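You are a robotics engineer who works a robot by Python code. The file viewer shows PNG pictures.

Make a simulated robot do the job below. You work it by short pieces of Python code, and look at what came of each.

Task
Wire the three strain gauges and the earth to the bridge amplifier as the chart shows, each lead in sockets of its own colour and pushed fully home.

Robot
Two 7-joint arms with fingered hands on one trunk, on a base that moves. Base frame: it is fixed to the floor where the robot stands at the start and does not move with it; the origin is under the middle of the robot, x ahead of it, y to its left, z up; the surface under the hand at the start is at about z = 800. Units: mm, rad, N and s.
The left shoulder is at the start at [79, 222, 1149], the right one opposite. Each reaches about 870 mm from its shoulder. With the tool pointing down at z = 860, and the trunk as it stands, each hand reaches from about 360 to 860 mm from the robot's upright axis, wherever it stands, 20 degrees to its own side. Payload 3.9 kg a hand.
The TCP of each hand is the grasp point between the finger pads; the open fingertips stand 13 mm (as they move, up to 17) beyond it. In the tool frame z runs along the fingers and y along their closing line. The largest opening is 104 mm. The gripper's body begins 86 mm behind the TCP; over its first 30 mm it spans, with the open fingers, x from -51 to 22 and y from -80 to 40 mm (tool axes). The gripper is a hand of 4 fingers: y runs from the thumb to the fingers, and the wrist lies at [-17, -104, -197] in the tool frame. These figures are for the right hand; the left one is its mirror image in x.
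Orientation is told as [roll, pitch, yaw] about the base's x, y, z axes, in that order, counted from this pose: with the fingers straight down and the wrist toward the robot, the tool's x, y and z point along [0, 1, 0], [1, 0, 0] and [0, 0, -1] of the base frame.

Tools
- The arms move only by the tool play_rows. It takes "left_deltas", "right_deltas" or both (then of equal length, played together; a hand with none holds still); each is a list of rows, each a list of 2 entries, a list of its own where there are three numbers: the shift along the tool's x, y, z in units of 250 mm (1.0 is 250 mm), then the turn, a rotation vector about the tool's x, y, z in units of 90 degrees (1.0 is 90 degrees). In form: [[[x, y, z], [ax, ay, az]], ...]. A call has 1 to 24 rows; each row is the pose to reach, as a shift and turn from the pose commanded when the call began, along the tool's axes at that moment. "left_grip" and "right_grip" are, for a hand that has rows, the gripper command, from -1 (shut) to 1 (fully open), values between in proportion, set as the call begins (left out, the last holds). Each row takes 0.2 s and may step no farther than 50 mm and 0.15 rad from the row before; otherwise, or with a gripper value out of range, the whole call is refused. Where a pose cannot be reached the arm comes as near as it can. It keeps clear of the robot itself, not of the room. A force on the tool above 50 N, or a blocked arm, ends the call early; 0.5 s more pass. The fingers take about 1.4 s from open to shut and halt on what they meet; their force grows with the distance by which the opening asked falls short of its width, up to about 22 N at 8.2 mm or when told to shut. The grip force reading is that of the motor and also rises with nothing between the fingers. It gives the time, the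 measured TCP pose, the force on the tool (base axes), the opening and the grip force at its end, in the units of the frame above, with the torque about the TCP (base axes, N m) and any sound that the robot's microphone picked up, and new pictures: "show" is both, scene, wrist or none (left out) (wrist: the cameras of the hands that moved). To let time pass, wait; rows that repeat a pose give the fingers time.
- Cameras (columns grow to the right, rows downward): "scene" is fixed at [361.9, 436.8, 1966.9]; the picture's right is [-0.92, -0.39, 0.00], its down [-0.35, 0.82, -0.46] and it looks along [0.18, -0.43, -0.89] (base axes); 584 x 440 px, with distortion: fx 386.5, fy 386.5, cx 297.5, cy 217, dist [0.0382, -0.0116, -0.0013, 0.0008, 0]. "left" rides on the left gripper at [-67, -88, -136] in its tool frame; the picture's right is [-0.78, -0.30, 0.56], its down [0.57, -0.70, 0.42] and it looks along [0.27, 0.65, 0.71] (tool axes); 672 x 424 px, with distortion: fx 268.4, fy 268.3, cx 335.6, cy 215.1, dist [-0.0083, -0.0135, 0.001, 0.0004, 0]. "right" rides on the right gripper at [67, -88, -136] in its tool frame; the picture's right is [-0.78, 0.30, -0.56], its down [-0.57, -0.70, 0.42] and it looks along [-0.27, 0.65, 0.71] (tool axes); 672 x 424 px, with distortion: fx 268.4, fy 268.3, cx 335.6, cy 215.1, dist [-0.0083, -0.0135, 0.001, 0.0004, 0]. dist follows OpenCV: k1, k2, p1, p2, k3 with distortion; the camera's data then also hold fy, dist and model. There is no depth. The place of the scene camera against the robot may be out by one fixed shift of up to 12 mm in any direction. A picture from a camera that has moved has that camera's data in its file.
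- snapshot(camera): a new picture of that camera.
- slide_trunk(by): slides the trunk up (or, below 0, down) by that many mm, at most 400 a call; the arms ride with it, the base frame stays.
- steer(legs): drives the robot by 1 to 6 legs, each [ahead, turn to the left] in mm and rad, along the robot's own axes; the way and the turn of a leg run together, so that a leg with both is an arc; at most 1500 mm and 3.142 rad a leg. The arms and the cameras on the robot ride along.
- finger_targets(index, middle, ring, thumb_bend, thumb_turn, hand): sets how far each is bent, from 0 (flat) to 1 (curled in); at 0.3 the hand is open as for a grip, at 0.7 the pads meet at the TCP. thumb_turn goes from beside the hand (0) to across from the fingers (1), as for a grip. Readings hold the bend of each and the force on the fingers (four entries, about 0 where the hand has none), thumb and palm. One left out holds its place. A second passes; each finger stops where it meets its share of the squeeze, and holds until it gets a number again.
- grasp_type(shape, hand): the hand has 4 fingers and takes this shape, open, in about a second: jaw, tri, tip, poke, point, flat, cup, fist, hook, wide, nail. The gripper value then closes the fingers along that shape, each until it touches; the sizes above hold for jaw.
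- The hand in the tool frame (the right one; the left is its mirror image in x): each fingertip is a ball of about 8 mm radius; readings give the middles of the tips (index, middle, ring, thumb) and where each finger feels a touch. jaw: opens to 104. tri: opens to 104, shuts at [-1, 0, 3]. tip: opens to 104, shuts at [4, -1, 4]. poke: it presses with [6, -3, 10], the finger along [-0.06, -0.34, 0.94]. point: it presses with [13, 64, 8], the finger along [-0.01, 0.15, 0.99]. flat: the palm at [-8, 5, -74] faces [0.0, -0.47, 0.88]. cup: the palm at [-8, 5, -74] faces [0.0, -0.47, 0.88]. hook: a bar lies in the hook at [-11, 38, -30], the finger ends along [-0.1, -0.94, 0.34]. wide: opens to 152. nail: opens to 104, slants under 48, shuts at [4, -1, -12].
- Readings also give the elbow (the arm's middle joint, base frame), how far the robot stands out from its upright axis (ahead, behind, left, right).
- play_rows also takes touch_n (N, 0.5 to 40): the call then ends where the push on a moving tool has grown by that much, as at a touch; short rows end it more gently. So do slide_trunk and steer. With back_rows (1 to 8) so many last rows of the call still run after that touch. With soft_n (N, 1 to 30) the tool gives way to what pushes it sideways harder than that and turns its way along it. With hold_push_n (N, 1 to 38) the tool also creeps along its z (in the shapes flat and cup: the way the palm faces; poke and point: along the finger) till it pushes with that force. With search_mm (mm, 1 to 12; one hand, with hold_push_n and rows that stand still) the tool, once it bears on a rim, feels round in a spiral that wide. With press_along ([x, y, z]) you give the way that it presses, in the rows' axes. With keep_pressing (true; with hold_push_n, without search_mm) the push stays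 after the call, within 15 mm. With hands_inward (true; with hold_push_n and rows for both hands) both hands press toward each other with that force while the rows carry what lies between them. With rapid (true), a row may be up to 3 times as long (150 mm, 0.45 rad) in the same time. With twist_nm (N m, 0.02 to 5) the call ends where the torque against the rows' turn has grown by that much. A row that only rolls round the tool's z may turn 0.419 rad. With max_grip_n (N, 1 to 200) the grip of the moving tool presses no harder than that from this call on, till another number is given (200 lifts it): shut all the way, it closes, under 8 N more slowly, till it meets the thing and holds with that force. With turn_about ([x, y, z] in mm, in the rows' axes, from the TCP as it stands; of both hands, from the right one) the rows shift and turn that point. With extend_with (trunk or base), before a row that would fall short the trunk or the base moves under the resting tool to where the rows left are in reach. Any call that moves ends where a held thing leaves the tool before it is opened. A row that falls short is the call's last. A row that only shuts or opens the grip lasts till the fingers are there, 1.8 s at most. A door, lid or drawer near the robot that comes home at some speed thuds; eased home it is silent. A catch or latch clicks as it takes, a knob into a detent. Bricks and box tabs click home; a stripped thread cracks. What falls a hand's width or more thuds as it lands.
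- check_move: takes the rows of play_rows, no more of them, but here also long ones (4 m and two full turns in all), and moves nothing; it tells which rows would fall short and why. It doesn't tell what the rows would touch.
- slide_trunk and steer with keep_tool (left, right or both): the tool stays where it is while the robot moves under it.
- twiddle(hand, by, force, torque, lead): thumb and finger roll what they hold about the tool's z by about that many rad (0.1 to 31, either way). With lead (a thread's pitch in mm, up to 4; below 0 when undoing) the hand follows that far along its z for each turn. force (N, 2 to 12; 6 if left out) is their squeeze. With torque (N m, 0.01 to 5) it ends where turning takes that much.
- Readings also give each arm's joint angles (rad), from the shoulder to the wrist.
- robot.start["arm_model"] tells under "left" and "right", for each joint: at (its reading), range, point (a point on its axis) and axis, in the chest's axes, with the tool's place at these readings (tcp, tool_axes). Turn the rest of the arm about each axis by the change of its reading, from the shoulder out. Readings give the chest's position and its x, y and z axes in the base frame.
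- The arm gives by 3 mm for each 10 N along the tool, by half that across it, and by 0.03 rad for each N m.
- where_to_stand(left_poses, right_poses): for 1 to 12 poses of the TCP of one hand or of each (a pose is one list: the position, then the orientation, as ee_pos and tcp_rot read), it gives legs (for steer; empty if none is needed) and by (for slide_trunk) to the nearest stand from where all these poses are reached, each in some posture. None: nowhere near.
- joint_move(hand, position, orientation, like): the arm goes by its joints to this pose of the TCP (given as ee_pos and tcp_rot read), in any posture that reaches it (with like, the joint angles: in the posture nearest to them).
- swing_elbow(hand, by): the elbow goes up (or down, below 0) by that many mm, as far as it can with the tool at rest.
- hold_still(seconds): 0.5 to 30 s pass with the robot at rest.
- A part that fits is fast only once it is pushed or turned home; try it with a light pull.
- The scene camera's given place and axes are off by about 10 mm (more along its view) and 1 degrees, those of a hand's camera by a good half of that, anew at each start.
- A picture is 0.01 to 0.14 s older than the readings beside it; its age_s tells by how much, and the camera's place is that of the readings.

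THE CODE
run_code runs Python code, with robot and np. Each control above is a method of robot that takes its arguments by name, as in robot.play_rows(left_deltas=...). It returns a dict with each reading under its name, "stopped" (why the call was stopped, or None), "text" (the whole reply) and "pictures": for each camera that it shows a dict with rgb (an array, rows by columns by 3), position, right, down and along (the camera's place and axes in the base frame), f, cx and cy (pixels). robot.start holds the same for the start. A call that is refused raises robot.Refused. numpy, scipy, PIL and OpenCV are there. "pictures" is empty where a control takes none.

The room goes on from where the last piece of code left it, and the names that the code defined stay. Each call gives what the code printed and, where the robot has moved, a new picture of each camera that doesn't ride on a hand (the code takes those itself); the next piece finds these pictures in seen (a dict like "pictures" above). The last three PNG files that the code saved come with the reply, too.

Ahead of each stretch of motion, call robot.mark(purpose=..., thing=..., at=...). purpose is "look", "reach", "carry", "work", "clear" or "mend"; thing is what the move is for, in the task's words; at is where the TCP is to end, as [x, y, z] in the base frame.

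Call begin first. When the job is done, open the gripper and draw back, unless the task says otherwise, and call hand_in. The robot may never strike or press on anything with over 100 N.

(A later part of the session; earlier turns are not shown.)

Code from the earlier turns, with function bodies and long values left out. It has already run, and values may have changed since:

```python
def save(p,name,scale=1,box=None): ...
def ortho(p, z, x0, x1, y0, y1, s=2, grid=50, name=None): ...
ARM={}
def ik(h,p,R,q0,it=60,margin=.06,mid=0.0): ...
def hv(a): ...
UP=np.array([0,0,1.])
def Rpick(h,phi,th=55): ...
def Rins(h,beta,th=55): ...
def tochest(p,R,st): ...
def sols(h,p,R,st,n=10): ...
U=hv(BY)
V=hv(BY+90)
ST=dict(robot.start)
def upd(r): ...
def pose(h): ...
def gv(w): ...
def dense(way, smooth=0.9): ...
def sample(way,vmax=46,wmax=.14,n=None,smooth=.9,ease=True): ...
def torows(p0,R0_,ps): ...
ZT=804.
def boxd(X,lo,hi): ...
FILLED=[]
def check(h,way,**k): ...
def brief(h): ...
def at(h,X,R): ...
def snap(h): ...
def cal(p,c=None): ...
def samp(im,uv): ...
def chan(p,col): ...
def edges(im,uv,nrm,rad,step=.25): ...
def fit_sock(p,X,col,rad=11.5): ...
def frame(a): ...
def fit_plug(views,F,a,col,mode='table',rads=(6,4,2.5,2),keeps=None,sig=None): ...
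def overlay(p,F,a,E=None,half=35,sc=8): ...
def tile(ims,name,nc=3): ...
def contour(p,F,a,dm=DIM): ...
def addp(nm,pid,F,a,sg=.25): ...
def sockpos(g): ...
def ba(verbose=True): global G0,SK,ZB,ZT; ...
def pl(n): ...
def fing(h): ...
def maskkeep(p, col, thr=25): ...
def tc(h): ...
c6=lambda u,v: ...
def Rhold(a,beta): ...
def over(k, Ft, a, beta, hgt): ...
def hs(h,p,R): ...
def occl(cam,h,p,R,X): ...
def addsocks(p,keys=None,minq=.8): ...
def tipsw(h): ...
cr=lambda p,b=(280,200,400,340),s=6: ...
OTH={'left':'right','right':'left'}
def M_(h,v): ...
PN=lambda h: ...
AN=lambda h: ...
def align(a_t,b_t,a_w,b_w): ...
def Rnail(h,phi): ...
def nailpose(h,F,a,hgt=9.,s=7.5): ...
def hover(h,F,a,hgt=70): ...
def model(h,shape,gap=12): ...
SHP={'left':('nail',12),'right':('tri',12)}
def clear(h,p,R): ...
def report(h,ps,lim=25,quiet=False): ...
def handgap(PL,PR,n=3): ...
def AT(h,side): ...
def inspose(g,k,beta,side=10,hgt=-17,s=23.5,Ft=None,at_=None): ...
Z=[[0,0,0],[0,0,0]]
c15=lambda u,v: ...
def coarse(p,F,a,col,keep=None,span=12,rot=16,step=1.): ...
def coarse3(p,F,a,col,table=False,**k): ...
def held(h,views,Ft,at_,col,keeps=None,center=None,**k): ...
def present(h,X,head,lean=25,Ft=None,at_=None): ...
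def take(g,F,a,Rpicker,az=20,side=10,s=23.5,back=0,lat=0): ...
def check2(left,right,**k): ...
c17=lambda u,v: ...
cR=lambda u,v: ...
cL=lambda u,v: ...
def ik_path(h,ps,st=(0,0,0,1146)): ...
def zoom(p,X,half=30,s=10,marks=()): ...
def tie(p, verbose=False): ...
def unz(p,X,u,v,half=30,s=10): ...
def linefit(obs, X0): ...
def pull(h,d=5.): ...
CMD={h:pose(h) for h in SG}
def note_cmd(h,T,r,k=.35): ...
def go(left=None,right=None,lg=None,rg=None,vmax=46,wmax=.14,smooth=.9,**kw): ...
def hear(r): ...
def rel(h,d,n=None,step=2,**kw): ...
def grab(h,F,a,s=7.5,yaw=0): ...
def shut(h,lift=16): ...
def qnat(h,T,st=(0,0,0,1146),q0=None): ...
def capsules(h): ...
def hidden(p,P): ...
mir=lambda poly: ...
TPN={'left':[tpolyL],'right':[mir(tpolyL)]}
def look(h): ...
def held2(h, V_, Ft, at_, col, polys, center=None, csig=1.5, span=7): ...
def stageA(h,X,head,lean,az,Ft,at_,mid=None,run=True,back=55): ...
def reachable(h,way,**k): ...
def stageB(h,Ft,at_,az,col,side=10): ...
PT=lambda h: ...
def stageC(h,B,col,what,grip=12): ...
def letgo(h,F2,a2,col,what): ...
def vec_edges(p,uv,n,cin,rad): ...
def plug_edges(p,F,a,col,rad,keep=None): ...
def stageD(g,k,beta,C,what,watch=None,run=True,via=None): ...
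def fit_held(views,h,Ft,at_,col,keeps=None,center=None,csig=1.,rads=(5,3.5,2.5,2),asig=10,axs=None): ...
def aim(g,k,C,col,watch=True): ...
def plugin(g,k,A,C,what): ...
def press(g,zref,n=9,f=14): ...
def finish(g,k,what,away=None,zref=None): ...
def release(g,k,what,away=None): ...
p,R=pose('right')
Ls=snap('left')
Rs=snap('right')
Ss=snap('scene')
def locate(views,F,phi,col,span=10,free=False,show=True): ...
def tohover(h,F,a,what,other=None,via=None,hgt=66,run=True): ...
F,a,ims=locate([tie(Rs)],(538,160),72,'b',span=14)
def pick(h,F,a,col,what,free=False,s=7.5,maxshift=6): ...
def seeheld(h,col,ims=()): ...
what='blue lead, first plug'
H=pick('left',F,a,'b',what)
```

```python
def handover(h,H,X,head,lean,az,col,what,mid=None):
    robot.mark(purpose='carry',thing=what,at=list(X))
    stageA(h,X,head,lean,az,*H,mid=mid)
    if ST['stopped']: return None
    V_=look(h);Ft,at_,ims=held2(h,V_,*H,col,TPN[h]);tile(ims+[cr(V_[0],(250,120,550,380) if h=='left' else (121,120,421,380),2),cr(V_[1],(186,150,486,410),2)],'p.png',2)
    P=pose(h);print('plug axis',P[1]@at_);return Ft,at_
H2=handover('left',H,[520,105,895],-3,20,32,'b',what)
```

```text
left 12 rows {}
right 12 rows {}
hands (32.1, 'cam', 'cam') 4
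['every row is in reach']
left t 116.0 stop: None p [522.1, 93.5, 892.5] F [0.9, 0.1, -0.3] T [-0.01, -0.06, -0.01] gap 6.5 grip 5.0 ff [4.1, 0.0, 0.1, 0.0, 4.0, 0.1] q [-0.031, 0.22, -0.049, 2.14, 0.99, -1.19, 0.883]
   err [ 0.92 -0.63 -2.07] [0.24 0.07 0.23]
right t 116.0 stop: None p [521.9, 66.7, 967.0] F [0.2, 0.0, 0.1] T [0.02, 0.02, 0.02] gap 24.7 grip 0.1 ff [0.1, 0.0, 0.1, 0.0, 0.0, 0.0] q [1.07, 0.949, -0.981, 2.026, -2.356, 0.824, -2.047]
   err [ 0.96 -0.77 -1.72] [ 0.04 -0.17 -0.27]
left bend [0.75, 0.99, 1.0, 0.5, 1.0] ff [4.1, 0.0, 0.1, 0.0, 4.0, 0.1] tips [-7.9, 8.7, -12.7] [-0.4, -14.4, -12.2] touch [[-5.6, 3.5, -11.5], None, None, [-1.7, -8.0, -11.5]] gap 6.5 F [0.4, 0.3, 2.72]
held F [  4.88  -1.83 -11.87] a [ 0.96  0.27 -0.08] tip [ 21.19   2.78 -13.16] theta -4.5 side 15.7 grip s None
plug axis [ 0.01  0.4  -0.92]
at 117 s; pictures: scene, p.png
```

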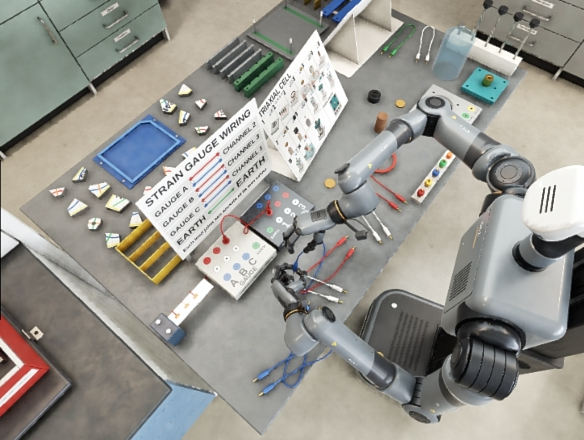

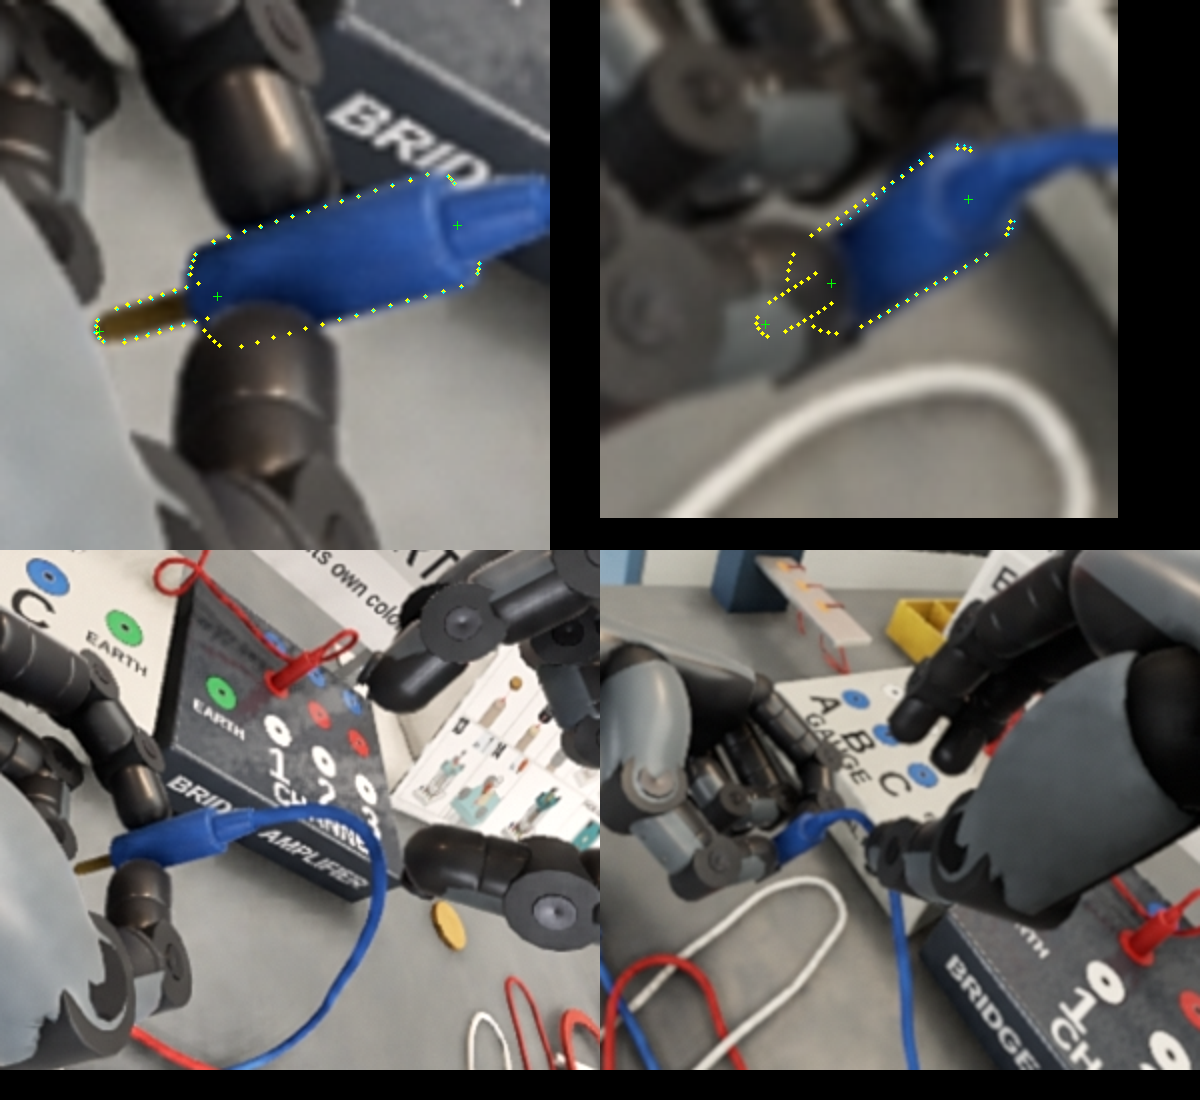

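```python
P=pose('left');print([(az,handgap(P,take('right',P[0]+P[1]@H2[0],P[1]@H2[1],P[1],az),1)) for az in (25,32,40,48)])
robot.mark(purpose='reach',thing=what+' (from the left hand)',at=(P[0]+[0,0,25]).tolist())
B=stageB('left',*H2,38,'b')
```

```text
[(25, [(-0.8, 'tip_', 'tn1')]), (32, [(0.6, 'itip', 'mn')]), (40, [(0.7, 'itip', 'mn')]), (48, [(1.4, 'itip', 'mn')])]
gap [(0.7, 'itip', 'mn'), (1.7, 'itip', 'mtip')]
right t 119.2 stop: None p [517.7, 95.2, 918.2] F [0.8, 0.1, 0.9] T [-0.01, 0.04, 0.0] gap 24.8 grip 0.1 ff [0.1, 0.0, 0.0, 0.0, 0.0, 0.1] q [0.983, 0.862, -1.047, 1.951, -2.484, 0.648, -2.072]
   err [ 1.9  -0.37  0.94] [0.01 0.02 0.02]
left bend [0.75, 0.99, 1.0, 0.5, 1.0] ff [4.1, 0.0, 0.0, 0.1, 4.1, 0.0] tips [-7.9, 8.7, -12.7] [-0.4, -14.4, -12.2] touch [[-6.7, 2.6, -12.2], None, None, [-2.4, -8.0, -12.2]] gap 6.5 F [0.4, 0.3, 2.72]
held F [  4.32  -2.1  -12.28] a [ 0.96  0.29 -0.05] tip [ 20.59   2.75 -13.11] theta -2.9 side 16.6 grip s None
in placer [-0.19 -3.51 27.63] [-0.03 -0.18  0.98] off [ 2.56 -1.47  0.5 ]
at 119 s; pictures: scene, o.png
```

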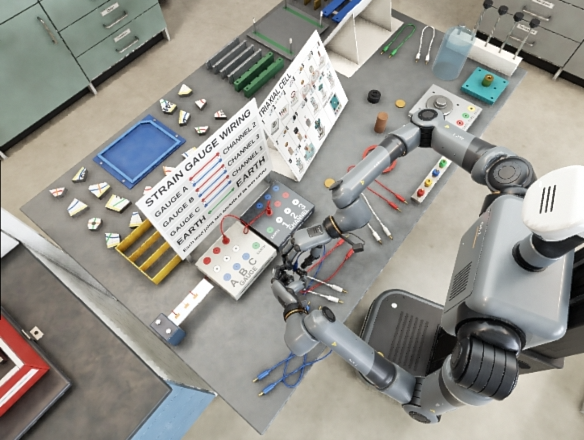

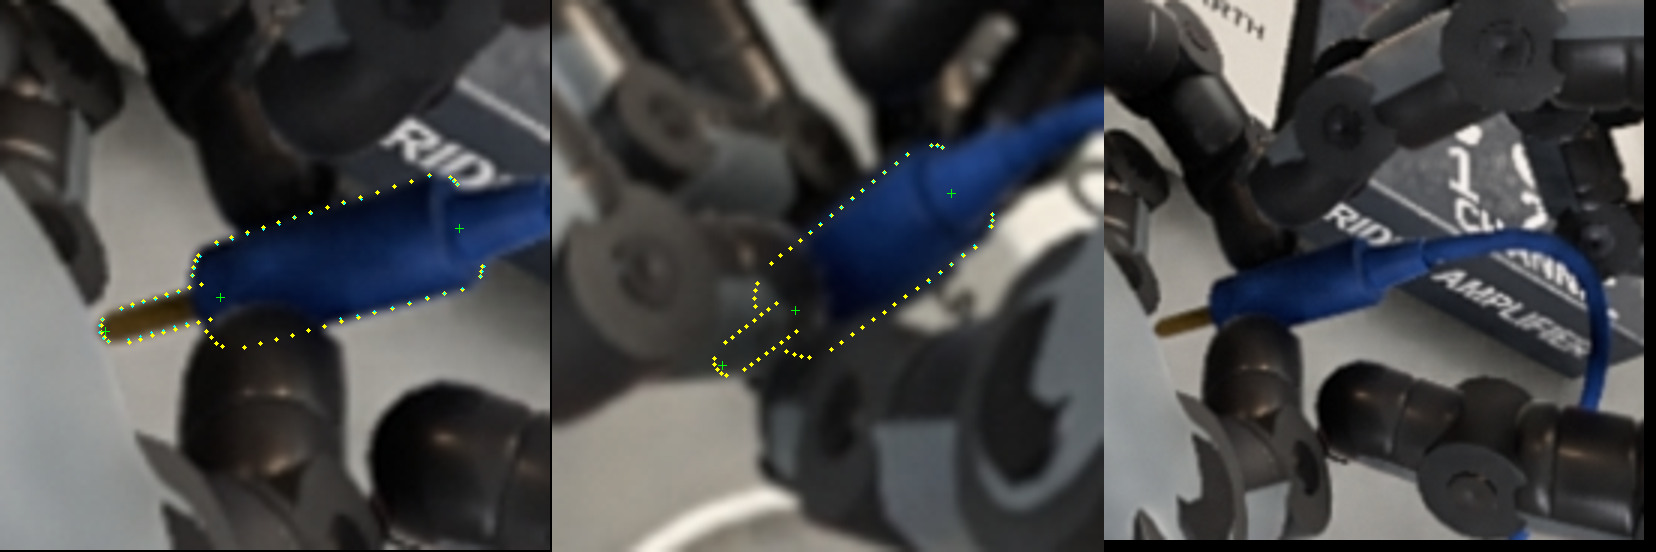

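```python
PT=lambda h:M_(h,[-2.0,1.3,4.])
C=stageC('left',B,'b',what)
stageD('right','1b',10,C,what,run=False)
```

```text
right bend [0.71, 0.67, 1.0, 0.69, 1.0] ff [2.0, 6.5, 0.0, 0.0, 8.5, 0.1] tips [7.2, 6.0, 3.6] [1.1, -9.4, 3.2] touch [[0.9, 3.6, 2.8], [-9.0, 6.8, 3.8], None, [-0.6, -6.7, 6.2]] gap 1.3 F [-0.09, -0.81, 0.75]
left bend [0.75, 0.99, 1.0, 0.5, 1.0] ff [4.2, 0.0, 0.0, 0.0, 6.7, 0.0] tips [-7.9, 8.7, -12.7] [-0.1, -14.5, -14.8] touch [[-6.4, 2.8, -10.6], None, None, [-1.3, -10.8, -9.8]] gap 6.7 F [-0.13, 0.75, -0.94]
right bend [0.71, 0.67, 1.0, 0.7, 1.0] ff [3.3, 9.5, 0.0, 0.0, 11.2, 0.0] tips [7.2, 6.0, 3.6] [0.2, -9.0, 2.9] touch [[2.1, 4.5, 2.8], [-7.4, 7.6, 4.6], None, [-1.9, -3.4, 3.0]] gap 1.8 F [-0.09, -0.81, 0.75]
held F [-2.68  1.56 29.8 ] a [ 0.02 -0.07  1.  ] tip [-2.38  0.36 46.75] theta 89.0 side -4.1 grip s 25.7
left 9 rows {}
right 9 rows {'chart': (24.6, 'mpip', 8), 'plug1r': (17.9, 'tn1', 8)}
hands (32.5, 'itip', 'itip') 0
['every row is in reach']
right 1 rows {'boxes': (14.5, 'tn1', 0), 'chart': (21.1, 'mpip', 0), 'plug1r': (7.6, 'tip_', 0)}
watcher sees socket at [399.19 174.81] dist 427 heading -49 elev 24
at 124 s; pictures: scene, o.png
```

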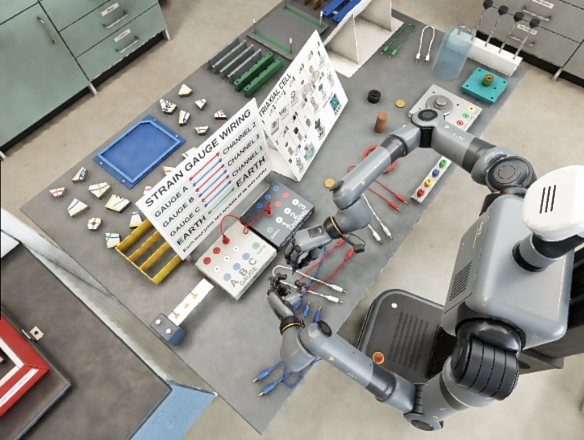

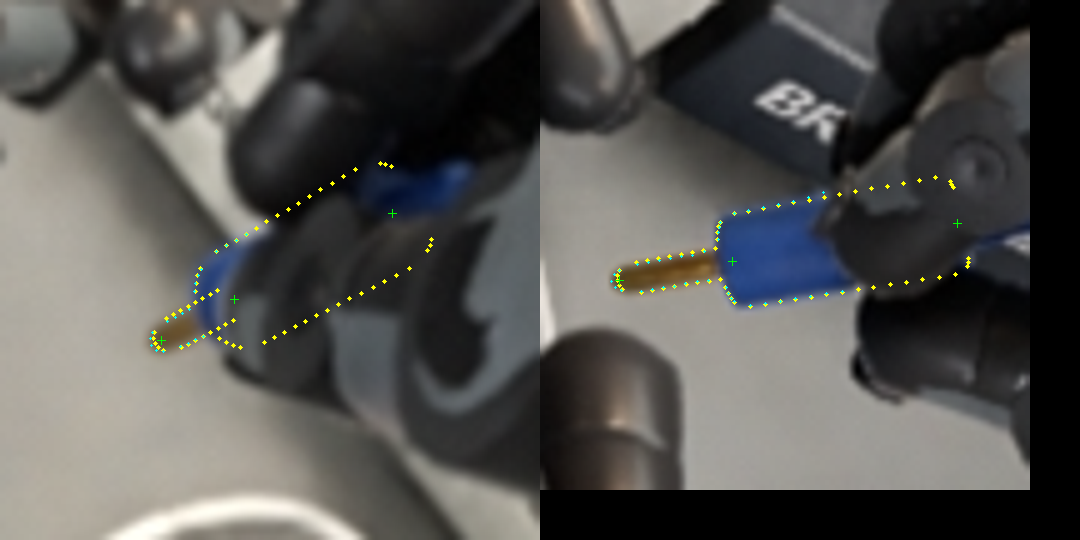

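```python
stageD('right','1b',10,C,what)
A=aim('right','1b',C,'b')
save(A[2][0]['rgb'],'p.png') if False else tile([cr(A[2][0],(0,0,672,424),1.5),cr(A[2][1],(0,0,672,424),1.5)],'p.png',1)
```

```text
left 9 rows {}
right 9 rows {'chart': (24.6, 'mpip', 8), 'plug1r': (17.9, 'tn1', 8)}
hands (32.5, 'itip', 'itip') 0
['every row is in reach']
right 1 rows {'boxes': (14.5, 'tn1', 0), 'chart': (21.1, 'mpip', 0), 'plug1r': (7.6, 'tip_', 0)}
watcher sees socket at [399.19 174.81] dist 427 heading -49 elev 24
right t 126.2 stop: None p [715.2, -67.4, 899.2] F [0.7, -0.1, -0.2] T [-0.02, 0.01, 0.03] gap 2.3 grip 11.9 ff [4.6, 9.2, 0.0, 0.0, 11.0, 0.0] q [1.276, 0.674, -1.093, 1.203, -2.327, 1.152, -2.182]
   err [-0.4   0.3  -0.37] [-0.08 -0.17  0.01]
right bend [0.71, 0.67, 1.0, 0.7, 1.0] ff [4.6, 9.2, 0.0, 0.0, 11.0, 0.0] tips [7.2, 6.0, 3.6] [1.0, -7.9, 1.2] touch [[1.8, 4.1, 2.4], [-7.1, 8.0, 4.4], None, [-1.6, -3.0, 3.0]] gap 2.3 F [-0.09, -0.81, 0.75]
sockets used [8, 16]
held F [-3.02  1.26 29.3 ] a [ 0.03 -0.09  1.  ] tip [-2.53 -0.19 46.23] theta 88.3 side -4.9 grip s 23.7
tip - socket [-0.85  0.15  9.63] axis [-0.01  0.01 -1.  ]
Traceback (most recent call last):
  File "code72", line 4, in <module>
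    save(A[2][0]['rgb'],'p.png') if False else tile([cr(A[2][0],(0,0,672,424),1.5),cr(A[2][1],(0,0,672,424),1.5)],'p.png',1)
                                                     ~~^^^^^^^^^^^^^^^^^^^^^^^^^^^
  File "code29", line 7, in <lambda>
    cr=lambda p,b=(280,200,400,340),s=6:np.array(Image.fromarray(np.asarray(p['rgb']).astype(np.uint8)).crop(b).resize(((b[2]-b[0])*s,(b[3]-b[1])*s),Image.BICUBIC))
                                                 ~~~~~~~~~~~~~~~~~~~~~~~~~~~~~~~~~~~~~~~~~~~~~~~~~~~~~~~~~~~~~~~~~~~~~^^^^^^^^^^^^^^^^^^^^^^^^^^^^^^^^^^^^^^^^^^^^^
TypeError: 'float' object cannot be interpreted as an integer
at 126 s; pictures: scene, o.png
```

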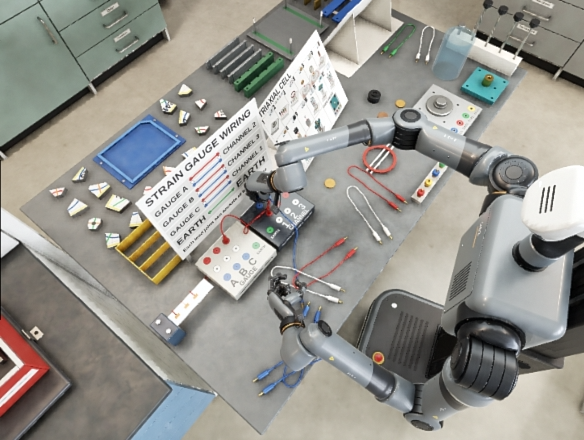

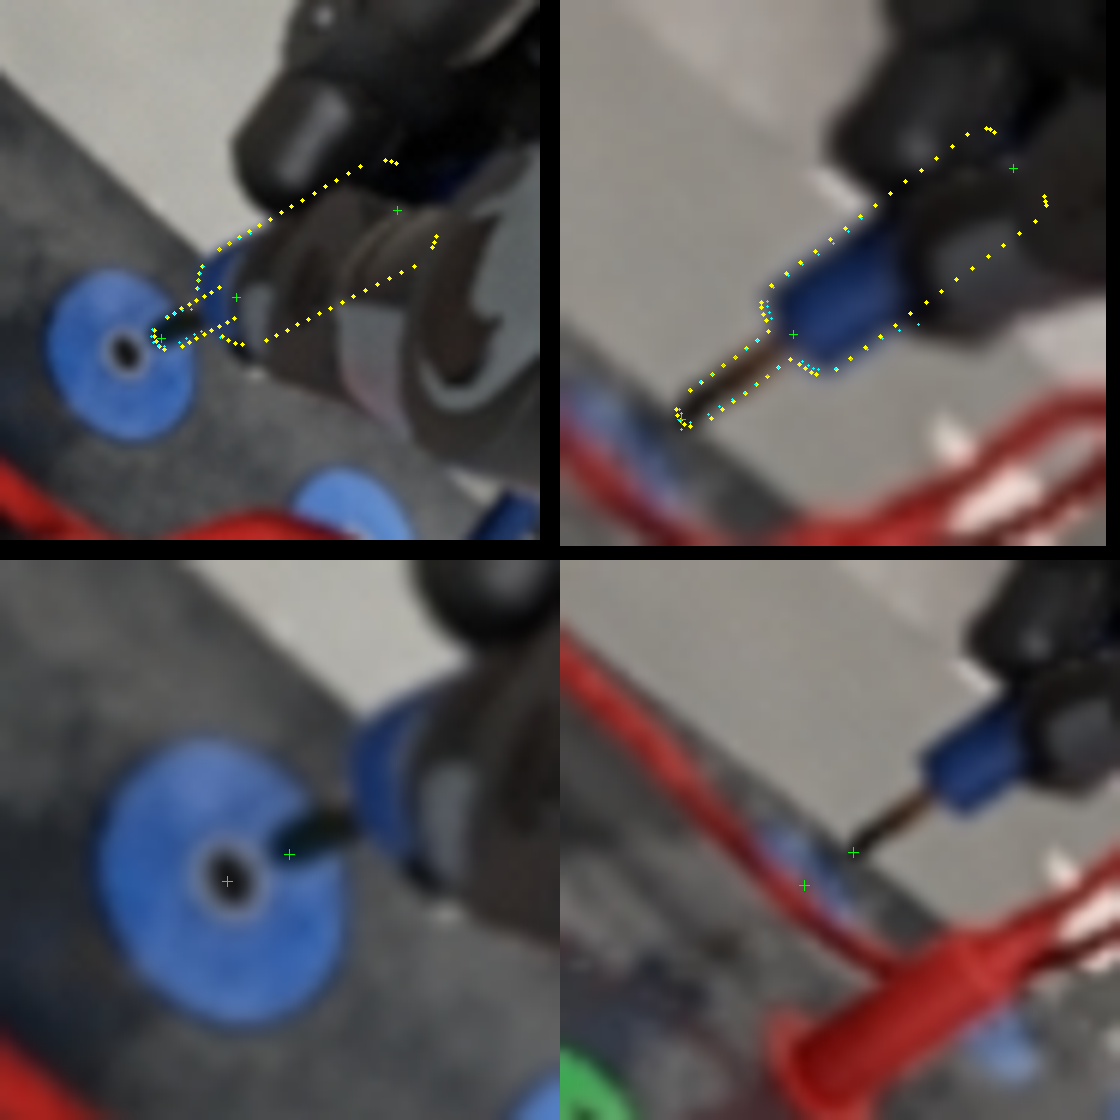

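```python
zref,ok=plugin('right','1b',A,C,what);print(ok)
q=snap('scene');ql=snap('left');qr=snap('right')
tile([cr(q,(170,150,430,410),4)],'o.png',1);tile([cr(ql,(0,0,672,424),1),cr(qr,(0,0,672,424),1)],'p.png',1)
```

```text
right t 127.1 stop: None p [715.7, -67.5, 894.0] F [0.2, 0.2, -1.0] T [0.03, -0.03, 0.02] gap 2.3 grip 11.6 ff [4.6, 9.2, 0.1, 0.1, 10.8, 0.0] q [1.272, 0.667, -1.101, 1.199, -2.34, 1.147, -2.175]
   err [-0.24 -0.15  1.74] [-0.04  0.06 -0.03]
right t 128.1 stop: None p [716.7, -67.9, 884.3] F [0.3, -0.3, 1.5] T [-0.02, -0.01, 0.01] gap 2.3 grip 12.3 ff [4.6, 9.7, 0.0, 0.0, 10.9, 0.0] q [1.262, 0.661, -1.11, 1.19, -2.351, 1.131, -2.168]
depth 5.2
right t 130.3 stop: None p [716.6, -67.8, 872.0] F [1.2, -0.7, 9.6] T [-0.04, -0.01, 0.0] gap 2.9 grip 12.3 ff [5.5, 12.2, 0.0, 0.0, 12.2, 0.1] q [1.25, 0.648, -1.122, 1.176, -2.365, 1.108, -2.155]
  !! ['heard: snap']
depth 17.5
right bend [0.71, 0.67, 1.0, 0.69, 1.0] ff [5.5, 12.2, 0.0, 0.0, 12.2, 0.1] tips [7.2, 6.0, 3.6] [1.0, -7.9, 1.2] touch [[2.1, 4.6, 2.8], [-8.4, 7.7, 4.3], None, [-1.7, -2.1, 3.1]] gap 2.9 F [0.98, -0.29, 7.46]
True
at 130 s; pictures: scene, o.png, p.png
```

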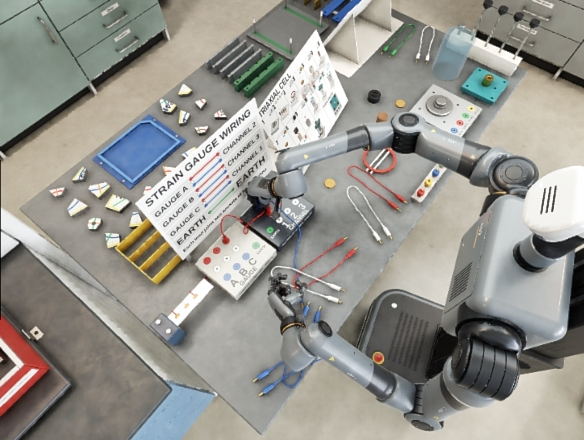

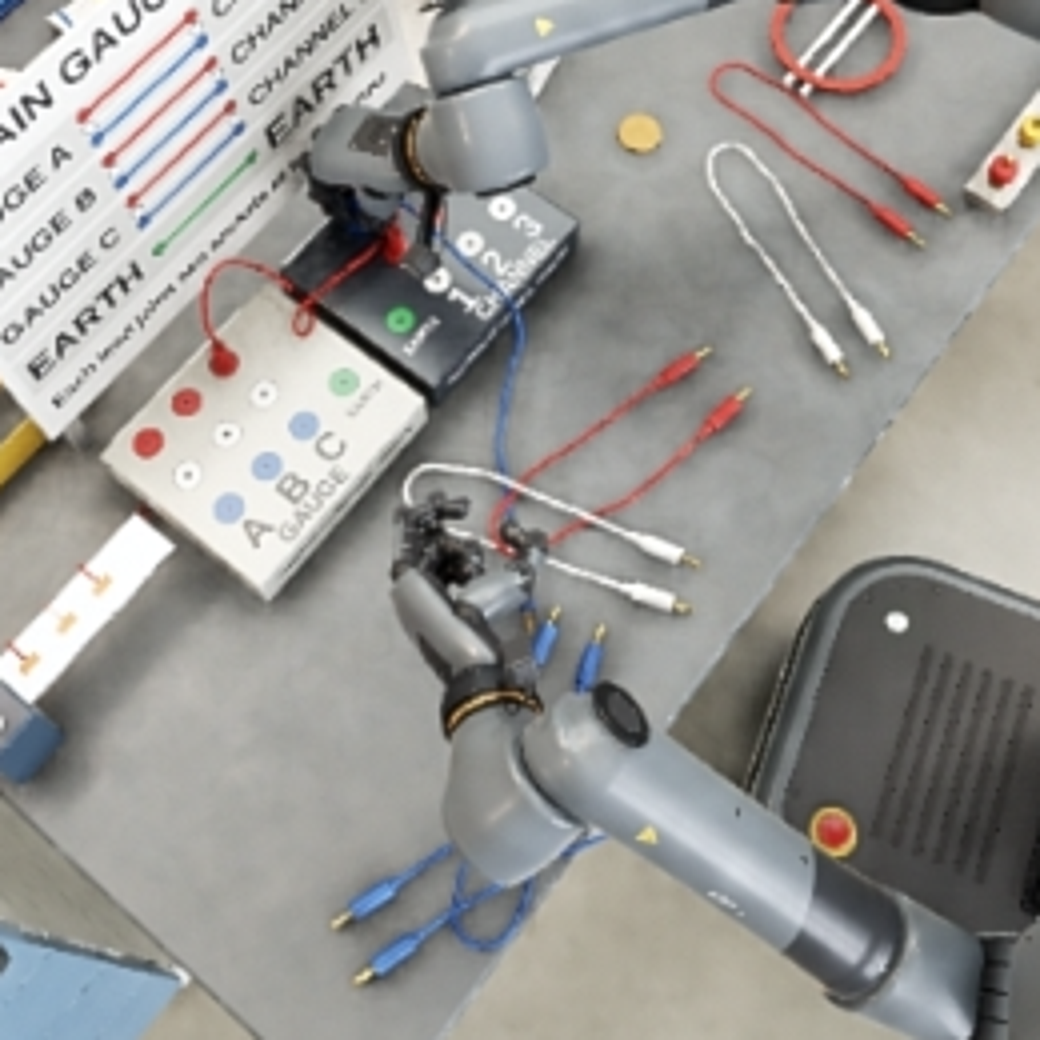

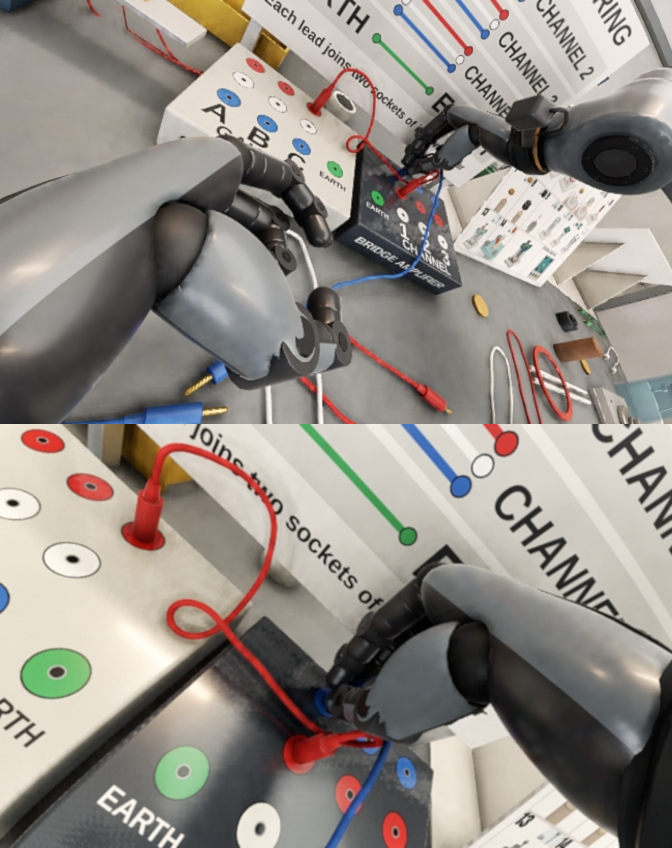

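```python
Fw1b,aw1b,i1=locate([q],[372,80],180,'w',span=4)
Fw1a,aw1a,i2=locate([q],[372,117],180,'w',span=4)
tile(i1+i2,'o.png')
ortho(q,ZT+3,280,720,-200,300,2,50,'p.png')
for h in ('right','left'):
    for F,a in ((Fw1b,aw1b),(Fw1a,aw1a)):
        T=nailpose(h,F,a);print(h,T[0],sols(h,T) if False else '')
```

```text
plug [379.31  79.49 805.17] phi -179.9 tilt -0.0 q 0.97
plug [372.63 116.32 805.17] phi -177.7 tilt -0.0 q 0.93
right [382.06  79.7  795.97] 
right [375.37 116.64 795.97] 
left [382.06  79.28 795.97] 
left [375.38 116.22 795.97] 
at 130 s; pictures: o.png, p.png
```

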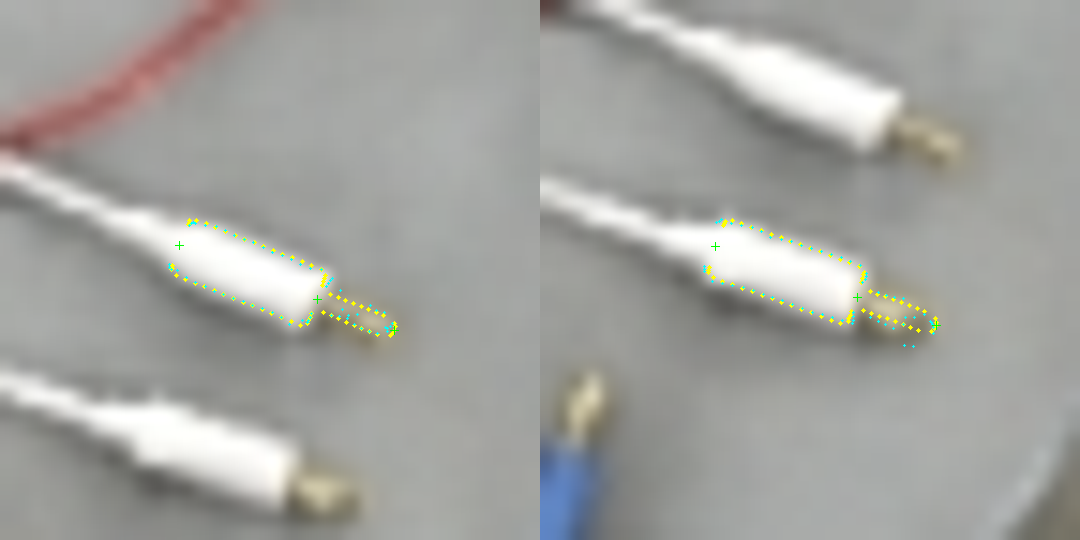

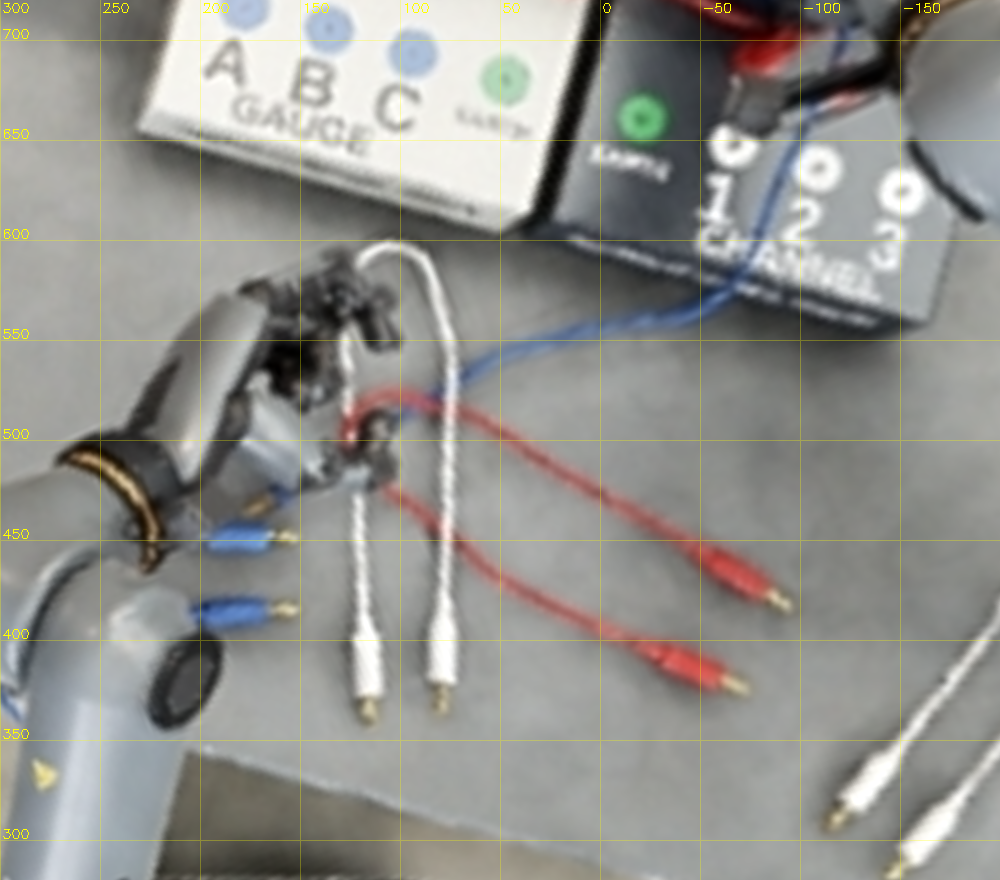

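```python
print(ARM['right']['rng'],ARM['left']['rng'])
for h in ('right','left'):
    for F,a in ((Fw1b,aw1b),(Fw1a,aw1a)):
        T=nailpose(h,F,a)
        ps=sample([CMD[h],(CMD[h][0]+[0,0,80],CMD[h][1]),hover(h,F,a,66),T])
        Q=ik_path(h,ps);print(h,Q[-1],Q[:,-1].max())
        print(reachable(h,[(CMD[h][0]+[0,0,80],CMD[h][1]),hover(h,F,a,66),T]))
```

```text
[[-1.15  2.97]
 [-0.4   2.57]
 [-2.57  2.57]
 [ 0.03  2.51]
 [-2.86  2.86]
 [-2.01  2.01]
 [-3.    3.  ]] [[-1.15  2.97]
 [-0.4   2.57]
 [-2.57  2.57]
 [ 0.03  2.51]
 [-2.86  2.86]
 [-2.01  2.01]
 [-3.    3.  ]]
right [ 1.47  0.07 -1.61  1.18 -1.59  1.87  0.02  0.  ] 0.08162707649098883
True
right [ 1.5  -0.06 -1.61  1.04 -1.58  1.87 -0.02  0.  ] 0.10609226506681016
right hand would fall short: row 12, 13, 14, 15 (row 12: the arm would meet the other arm; short by 17.0 mm and 0.07 rad; the last pose is in reach with the trunk moved by -100.0 mm; with extend_with the robot looks for a place from which the rows are in reach)
right fingertips at the last pose, as now bent (base frame): [[382.0, 110.0, 775.0], [363.0, 108.0, 774.0], [347.0, 125.0, 842.0], [378.0, 124.0, 776.0]]
False
left [-0.29 -0.34 -0.67  1.83 -1.06 -1.95  1.97 87.55] 113.62364812178197
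left hand would fall short: row 10, 12, 13, 14, 15, 16, 17 (row 10: joint 4, 6 at its end (1 is at the shoulder); short by 7.0 mm and 0.052 rad; another posture of the arm reaches the last pose; with extend_with the robot looks for a place from which the rows are in reach)
left fingertips at the last pose, as now bent (base frame): [[387.0, 99.0, 807.0], [372.0, 73.0, 842.0], [354.0, 66.0, 850.0], [386.0, 58.0, 809.0]]
False
left [-0.31 -0.34 -0.61  1.89 -1.08 -1.95  1.91 75.38] 102.2598662204282
left hand would fall short: row 11, 12, 13, 14, 15, 16, 17, 18 (row 11: the arm would meet the robot's body; short by 14.0 mm and 0.122 rad; another posture of the arm reaches the last pose; with extend_with the robot looks for a place from which the rows are in reach)
left fingertips at the last pose, as now bent (base frame): [[379.0, 136.0, 807.0], [365.0, 110.0, 842.0], [348.0, 101.0, 850.0], [380.0, 95.0, 809.0]]
False
at 130 s; pictures: scene
```

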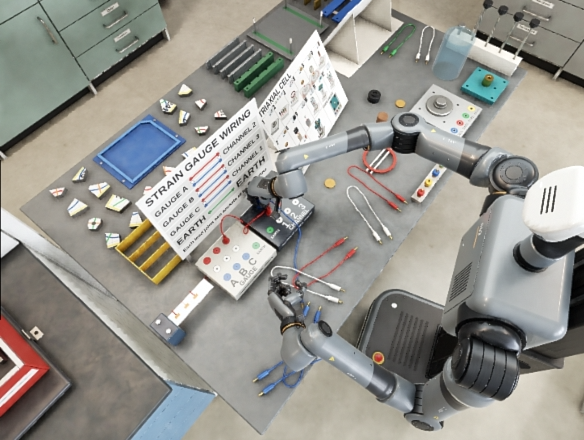

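```python
def ikp(h,way,q=None,st=None,start=None):
    st=st or STAND
    q=np.array(ST[h+'_joint angles'] if q is None else q);out=[]
    for p,R in sample(([start or CMD[h]])+way): q,e,P=ik(h,*tochest(p,R,st),q);out.append(np.r_[q,e])
    return np.array(out)
STAND=(0,0,0,1146)
def marg(h,Q):
    Q=np.atleast_2d(Q);m=np.minimum(Q[:,:7]-ARM[h]['rng'][:,0],ARM[h]['rng'][:,1]-Q[:,:7]);return f'm{m.min():.2f}(j{np.unravel_index(m.argmin(),m.shape)[1]+1}) |q6|min {np.abs(Q[:,5]).min():.2f} e{Q[:,7].max():.0f}'
Tp=nailpose('right',Fw1b,aw1b)
Q0=ikp('right',[(CMD['right'][0]+[0,0,80],CMD['right'][1]),hover('right',Fw1b,aw1b,66),Tp])
for X in ([500,40,900],[520,0,900],[480,-20,900]):
  for head in (-30,-15,3,15):
    Pp,Fw,aw=present('right',X,head,20)
    Q=ikp('right',[(Tp[0]+[20,0,70],Tp[1]),Pp],Q0[-1,:7],start=Tp)
    Tk=take('left',Fw,aw,Pp[1],28)
    Ql=ikp('left',[Tk])
    print(X,head,'R',marg('right',Q),Q[-1,:7],'\n      L',marg('left',Ql[-1]),Ql[-1,:7])
for k in ('Cw','Ar','Br','1w','2r','3r','2b','Ab','Aw','Bw','2w','3w'):
    print(k,[(b,marg('left',ikp('left',[inspose('left',k,b,hgt=45),inspose('left',k,b)])[-3:])) for b in (-30,-10,10)])
```

```text
[500, 40, 900] -30 R m0.06(j5) |q6|min 1.16 e0 [ 2.23  0.23 -2.31  2.15 -2.8   1.16  1.18] 
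      L m0.37(j4) |q6|min 1.31 e0 [ 0.28  0.48 -0.22  2.15  1.2  -1.31 -0.13]
[500, 40, 900] -15 R m0.06(j5) |q6|min 0.75 e7 [ 0.3   0.74 -0.62  2.13 -2.77  0.75 -1.12] 
      L m0.23(j4) |q6|min 1.19 e0 [ 0.17  0.49 -0.3   2.29  0.88 -1.19  0.15]
[500, 40, 900] 3 R m0.06(j5) |q6|min 0.27 e0 [ 1.17  1.12 -1.44  2.04 -2.8   0.27 -0.46] 
      L m0.14(j4) |q6|min 1.17 e0 [ 0.09  0.45 -0.45  2.38  0.4  -1.17  0.51]
[500, 40, 900] 15 R m0.08(j6) |q6|min 0.03 e0 [ 1.46  1.07 -1.78  1.84 -2.41 -0.12 -0.79] 
      L m0.13(j4) |q6|min 1.21 e0 [ 0.06  0.4  -0.57  2.39  0.07 -1.21  0.73]
[520, 0, 900] -30 R m0.06(j5) |q6|min 1.05 e11 [ 2.41 -0.06 -2.51  2.14 -2.8   1.1   1.59] 
      L m0.45(j4) |q6|min 1.26 e0 [ 0.38  0.43 -0.32  2.06  1.12 -1.26 -0.08]
[520, 0, 900] -15 R m0.06(j5) |q6|min 0.61 e0 [ 0.64  1.08 -0.92  2.13 -2.8   0.61 -0.67] 
      L m0.32(j4) |q6|min 1.17 e0 [ 0.28  0.44 -0.41  2.19  0.79 -1.17  0.21]
[520, 0, 900] 3 R m0.06(j5) |q6|min 0.14 e0 [ 1.24  1.21 -1.52  1.99 -2.8   0.14 -0.43] 
      L m0.24(j4) |q6|min 1.17 e0 [ 0.2   0.39 -0.54  2.27  0.32 -1.17  0.57]
[520, 0, 900] 15 R m0.08(j6) |q6|min 0.11 e0 [ 1.67  1.05 -2.09  1.74 -2.17 -0.36 -0.92] 
      L m0.24(j4) |q6|min 1.23 e0 [ 0.18  0.33 -0.64  2.27  0.01 -1.23  0.79]
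[480, -20, 900] -30 R m0.06(j5) |q6|min 1.18 e3 [ 2.45 -0.16 -2.51  2.27 -2.8   1.22  1.73] 
      L m0.32(j4) |q6|min 1.25 e0 [ 0.3   0.43 -0.39  2.19  1.04 -1.25  0.  ]
[480, -20, 900] -15 R m0.06(j5) |q6|min 0.61 e0 [ 0.42  1.14 -0.76  2.27 -2.8   0.61 -0.75] 
      L m0.21(j4) |q6|min 1.18 e0 [ 0.21  0.43 -0.49  2.31  0.67 -1.18  0.29]
[480, -20, 900] 3 R m0.06(j5) |q6|min 0.15 e0 [ 1.1   1.33 -1.43  2.14 -2.8   0.15 -0.49] 
      L m0.15(j4) |q6|min 1.20 e0 [ 0.13  0.36 -0.64  2.36  0.18 -1.2   0.62]
[480, -20, 900] 15 R m0.09(j6) |q6|min 0.01 e0 [ 1.53  1.23 -1.93  1.92 -2.38 -0.24 -0.85] 
      L m0.17(j4) |q6|min 1.27 e0 [ 0.11  0.31 -0.75  2.34 -0.12 -1.27  0.83]
Cw [(-30, 'm0.84(j6) |q6|min 1.07 e0'), (-10, 'm0.85(j2) |q6|min 1.03 e0'), (10, 'm0.76(j6) |q6|min 1.14 e0')]
Ar [(-30, 'm0.80(j4) |q6|min 1.05 e0'), (-10, 'm0.86(j2) |q6|min 0.94 e0'), (10, 'm0.83(j2) |q6|min 0.98 e0')]
Br [(-30, 'm0.81(j2) |q6|min 1.03 e0'), (-10, 'm0.82(j2) |q6|min 0.95 e0'), (10, 'm0.80(j2) |q6|min 1.02 e0')]
1w [(-30, 'm0.74(j2) |q6|min 1.08 e0'), (-10, 'm0.71(j2) |q6|min 1.16 e0'), (10, 'm0.56(j6) |q6|min 1.35 e0')]
2r [(-30, 'm0.62(j2) |q6|min 1.01 e0'), (-10, 'm0.58(j2) |q6|min 1.09 e0'), (10, 'm0.50(j2) |q6|min 1.27 e0')]
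3r [(-30, 'm0.55(j2) |q6|min 0.99 e0'), (-10, 'm0.50(j2) |q6|min 1.10 e0'), (10, 'm0.41(j2) |q6|min 1.28 e0')]
2b [(-30, 'm0.54(j2) |q6|min 0.93 e0'), (-10, 'm0.51(j2) |q6|min 0.99 e0'), (10, 'm0.43(j2) |q6|min 1.15 e0')]
Ab [(-30, 'm0.77(j6) |q6|min 1.15 e0'), (-10, 'm0.84(j6) |q6|min 1.06 e0'), (10, 'm0.77(j6) |q6|min 1.12 e0')]
Aw [(-30, 'm0.81(j6) |q6|min 1.11 e0'), (-10, 'm0.89(j6) |q6|min 1.01 e0'), (10, 'm0.83(j6) |q6|min 1.06 e0')]
Bw [(-30, 'm0.83(j6) |q6|min 1.09 e0'), (-10, 'm0.88(j6) |q6|min 1.02 e0'), (10, 'm0.79(j6) |q6|min 1.10 e0')]
2w [(-30, 'm0.68(j2) |q6|min 1.07 e0'), (-10, 'm0.64(j2) |q6|min 1.18 e0'), (10, 'm0.54(j6) |q6|min 1.37 e0')]
3w [(-30, 'm0.61(j2) |q6|min 1.07 e0'), (-10, 'm0.56(j2) |q6|min 1.19 e0'), (10, 'm0.47(j2) |q6|min 1.39 e0')]
at 130 s; pictures: none, as the robot has not moved
```

```python
print(ST['left_joint angles'],ST['right_joint angles'],ST['left_elbow'] if 'left_elbow' in ST else [k for k in ST])
for X in ([500,40,900],[540,20,900],[540,80,900]):
  for head in (-10,3,15,30):
   for lean in (20,35,45):
    Pp,Fw,aw=present('right',X,head,lean)
    Q=ikp('right',[(Tp[0]+[20,0,70],Tp[1]),Pp],Q0[-1,:7],start=Tp)
    Tk=take('left',Fw,aw,Pp[1],28)
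    Ql=ikp('left',[Tk])
    print(X,head,lean,'R',marg('right',Q[4:]),Q[-1,:7],' L',marg('left',Ql[-1]))
```

```text
[-0.049, 0.265, 0.044, 2.15, 1.089, -1.232, 0.848] [1.25, 0.648, -1.122, 1.176, -2.365, 1.108, -2.155] [84.9, 302.8, 865.0]
[500, 40, 900] -10 20 R m0.06(j5) |q6|min 0.61 e0 [ 0.71  1.01 -0.99  2.13 -2.8   0.61 -0.69]  L m0.19(j4) |q6|min 1.17 e0
[500, 40, 900] -10 35 R m0.18(j5) |q6|min 0.75 e0 [ 1.53  1.01 -1.67  2.14 -2.68  0.75 -0.31]  L m0.24(j4) |q6|min 1.07 e0
[500, 40, 900] -10 45 R m0.26(j6) |q6|min 0.85 e0 [ 1.59  0.96 -1.66  2.08 -2.45  0.85 -0.54]  L m0.30(j4) |q6|min 1.03 e0
[500, 40, 900] 3 20 R m0.06(j5) |q6|min 0.27 e0 [ 1.17  1.12 -1.44  2.04 -2.8   0.27 -0.46]  L m0.14(j4) |q6|min 1.17 e0
[500, 40, 900] 3 35 R m0.28(j6) |q6|min 0.43 e0 [ 1.48  1.08 -1.65  2.03 -2.49  0.43 -0.69]  L m0.15(j4) |q6|min 0.97 e0
[500, 40, 900] 3 45 R m0.27(j6) |q6|min 0.59 e0 [ 1.54  1.04 -1.65  2.01 -2.3   0.59 -0.91]  L m0.17(j4) |q6|min 0.87 e0
[500, 40, 900] 15 20 R m0.33(j6) |q6|min 0.03 e0 [ 1.46  1.07 -1.78  1.84 -2.41 -0.12 -0.79]  L m0.13(j4) |q6|min 1.21 e0
[500, 40, 900] 15 35 R m0.28(j6) |q6|min 0.00 e0 [ 1.71  1.01 -2.01  1.85 -1.81 -0.   -1.38]  L m0.12(j4) |q6|min 0.93 e0
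[500, 40, 900] 15 45 R m0.27(j6) |q6|min 0.36 e0 [ 1.52  1.06 -1.7   1.89 -1.9   0.36 -1.48]  L m0.13(j4) |q6|min 0.77 e0
[500, 40, 900] 30 20 R m0.06(j7) |q6|min 0.25 e0 [ 0.73  0.9  -1.07  1.61 -0.87  0.58 -2.94]  L m0.17(j4) |q6|min 1.34 e0
[500, 40, 900] 30 35 R m0.28(j7) |q6|min 0.35 e0 [ 1.03  1.02 -1.34  1.71 -1.05  0.45 -2.72]  L m0.15(j4) |q6|min 0.93 e0
[500, 40, 900] 30 45 R m0.26(j6) |q6|min 0.43 e0 [ 1.24  1.04 -1.48  1.75 -1.28  0.44 -2.45]  L m0.16(j4) |q6|min 0.68 e0
[540, 20, 900] -10 20 R m0.06(j5) |q6|min 0.49 e0 [ 0.96  1.09 -1.2   2.03 -2.8   0.49 -0.51]  L m0.34(j4) |q6|min 1.15 e0
[540, 20, 900] -10 35 R m0.26(j5) |q6|min 0.62 e0 [ 1.49  1.05 -1.65  2.02 -2.6   0.62 -0.45]  L m0.38(j4) |q6|min 1.04 e0
[540, 20, 900] -10 45 R m0.27(j6) |q6|min 0.74 e0 [ 1.55  1.01 -1.64  1.97 -2.37  0.74 -0.69]  L m0.43(j4) |q6|min 1.00 e0
[540, 20, 900] 3 20 R m0.11(j5) |q6|min 0.14 e0 [ 1.28  1.12 -1.54  1.9  -2.76  0.14 -0.45]  L m0.28(j4) |q6|min 1.15 e0
[540, 20, 900] 3 35 R m0.28(j6) |q6|min 0.29 e0 [ 1.5   1.08 -1.7   1.88 -2.27  0.29 -0.93]  L m0.29(j4) |q6|min 0.96 e0
[540, 20, 900] 3 45 R m0.28(j6) |q6|min 0.49 e0 [ 1.51  1.06 -1.65  1.88 -2.13  0.49 -1.13]  L m0.31(j4) |q6|min 0.85 e0
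[540, 20, 900] 15 20 R m0.31(j6) |q6|min 0.15 e0 [ 1.72  0.93 -2.15  1.65 -2.07 -0.39 -0.93]  L m0.27(j4) |q6|min 1.20 e0
[540, 20, 900] 15 35 R m0.29(j6) |q6|min 0.18 e0 [ 1.22  1.09 -1.54  1.73 -1.2   0.23 -2.32]  L m0.26(j4) |q6|min 0.93 e0
[540, 20, 900] 15 45 R m0.28(j6) |q6|min 0.34 e0 [ 1.42  1.07 -1.64  1.75 -1.59  0.34 -1.89]  L m0.26(j4) |q6|min 0.77 e0
[540, 20, 900] 30 20 R m0.06(j7) |q6|min 0.33 e0 [ 0.68  0.79 -0.89  1.43 -0.98  0.76 -2.94]  L m0.31(j4) |q6|min 1.33 e0
[540, 20, 900] 30 35 R m0.16(j7) |q6|min 0.44 e0 [ 0.98  0.97 -1.24  1.56 -0.99  0.57 -2.84]  L m0.29(j4) |q6|min 0.95 e0
[540, 20, 900] 30 45 R m0.26(j6) |q6|min 0.50 e0 [ 1.15  1.01 -1.37  1.61 -1.18  0.54 -2.64]  L m0.29(j4) |q6|min 0.70 e0
[540, 80, 900] -10 20 R m0.06(j5) |q6|min 0.61 e0 [ 0.91  0.88 -1.12  1.95 -2.8   0.61 -0.61]  L m0.32(j4) |q6|min 1.18 e0
[540, 80, 900] -10 35 R m0.27(j5) |q6|min 0.72 e0 [ 1.53  0.86 -1.63  1.93 -2.59  0.72 -0.39]  L m0.39(j4) |q6|min 1.11 e0
[540, 80, 900] -10 45 R m0.26(j6) |q6|min 0.82 e0 [ 1.58  0.81 -1.62  1.87 -2.37  0.82 -0.62]  L m0.45(j4) |q6|min 1.09 e0
[540, 80, 900] 3 20 R m0.06(j5) |q6|min 0.26 e0 [ 1.31  0.95 -1.52  1.86 -2.8   0.26 -0.38]  L m0.24(j4) |q6|min 1.14 e0
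[540, 80, 900] 3 35 R m0.28(j6) |q6|min 0.41 e0 [ 1.49  0.91 -1.63  1.82 -2.36  0.41 -0.8 ]  L m0.26(j4) |q6|min 0.98 e0
[540, 80, 900] 3 45 R m0.27(j6) |q6|min 0.58 e0 [ 1.53  0.87 -1.61  1.8  -2.2   0.58 -1.01]  L m0.30(j4) |q6|min 0.91 e0
[540, 80, 900] 15 20 R m0.31(j6) |q6|min 0.07 e0 [ 1.59  0.86 -1.91  1.62 -2.17 -0.21 -0.88]  L m0.21(j4) |q6|min 1.17 e0
[540, 80, 900] 15 35 R m0.28(j6) |q6|min 0.16 e0 [ 1.43  0.92 -1.71  1.66 -1.4   0.16 -1.95]  L m0.20(j4) |q6|min 0.93 e0
[540, 80, 900] 15 45 R m0.27(j6) |q6|min 0.41 e0 [ 1.46  0.9  -1.61  1.68 -1.78  0.41 -1.63]  L m0.22(j4) |q6|min 0.79 e0
[540, 80, 900] 30 20 R m0.08(j7) |q6|min 0.34 e0 [ 0.83  0.73 -1.09  1.41 -0.89  0.61 -2.92]  L m0.22(j4) |q6|min 1.27 e0
[540, 80, 900] 30 35 R m0.29(j6) |q6|min 0.44 e0 [ 1.05  0.83 -1.27  1.49 -1.11  0.53 -2.68]  L m0.20(j4) |q6|min 0.93 e0
[540, 80, 900] 30 45 R m0.26(j6) |q6|min 0.51 e0 [ 1.22  0.85 -1.39  1.54 -1.32  0.53 -2.46]  L m0.21(j4) |q6|min 0.72 e0
at 130 s; pictures: none, as the robot has not moved
```

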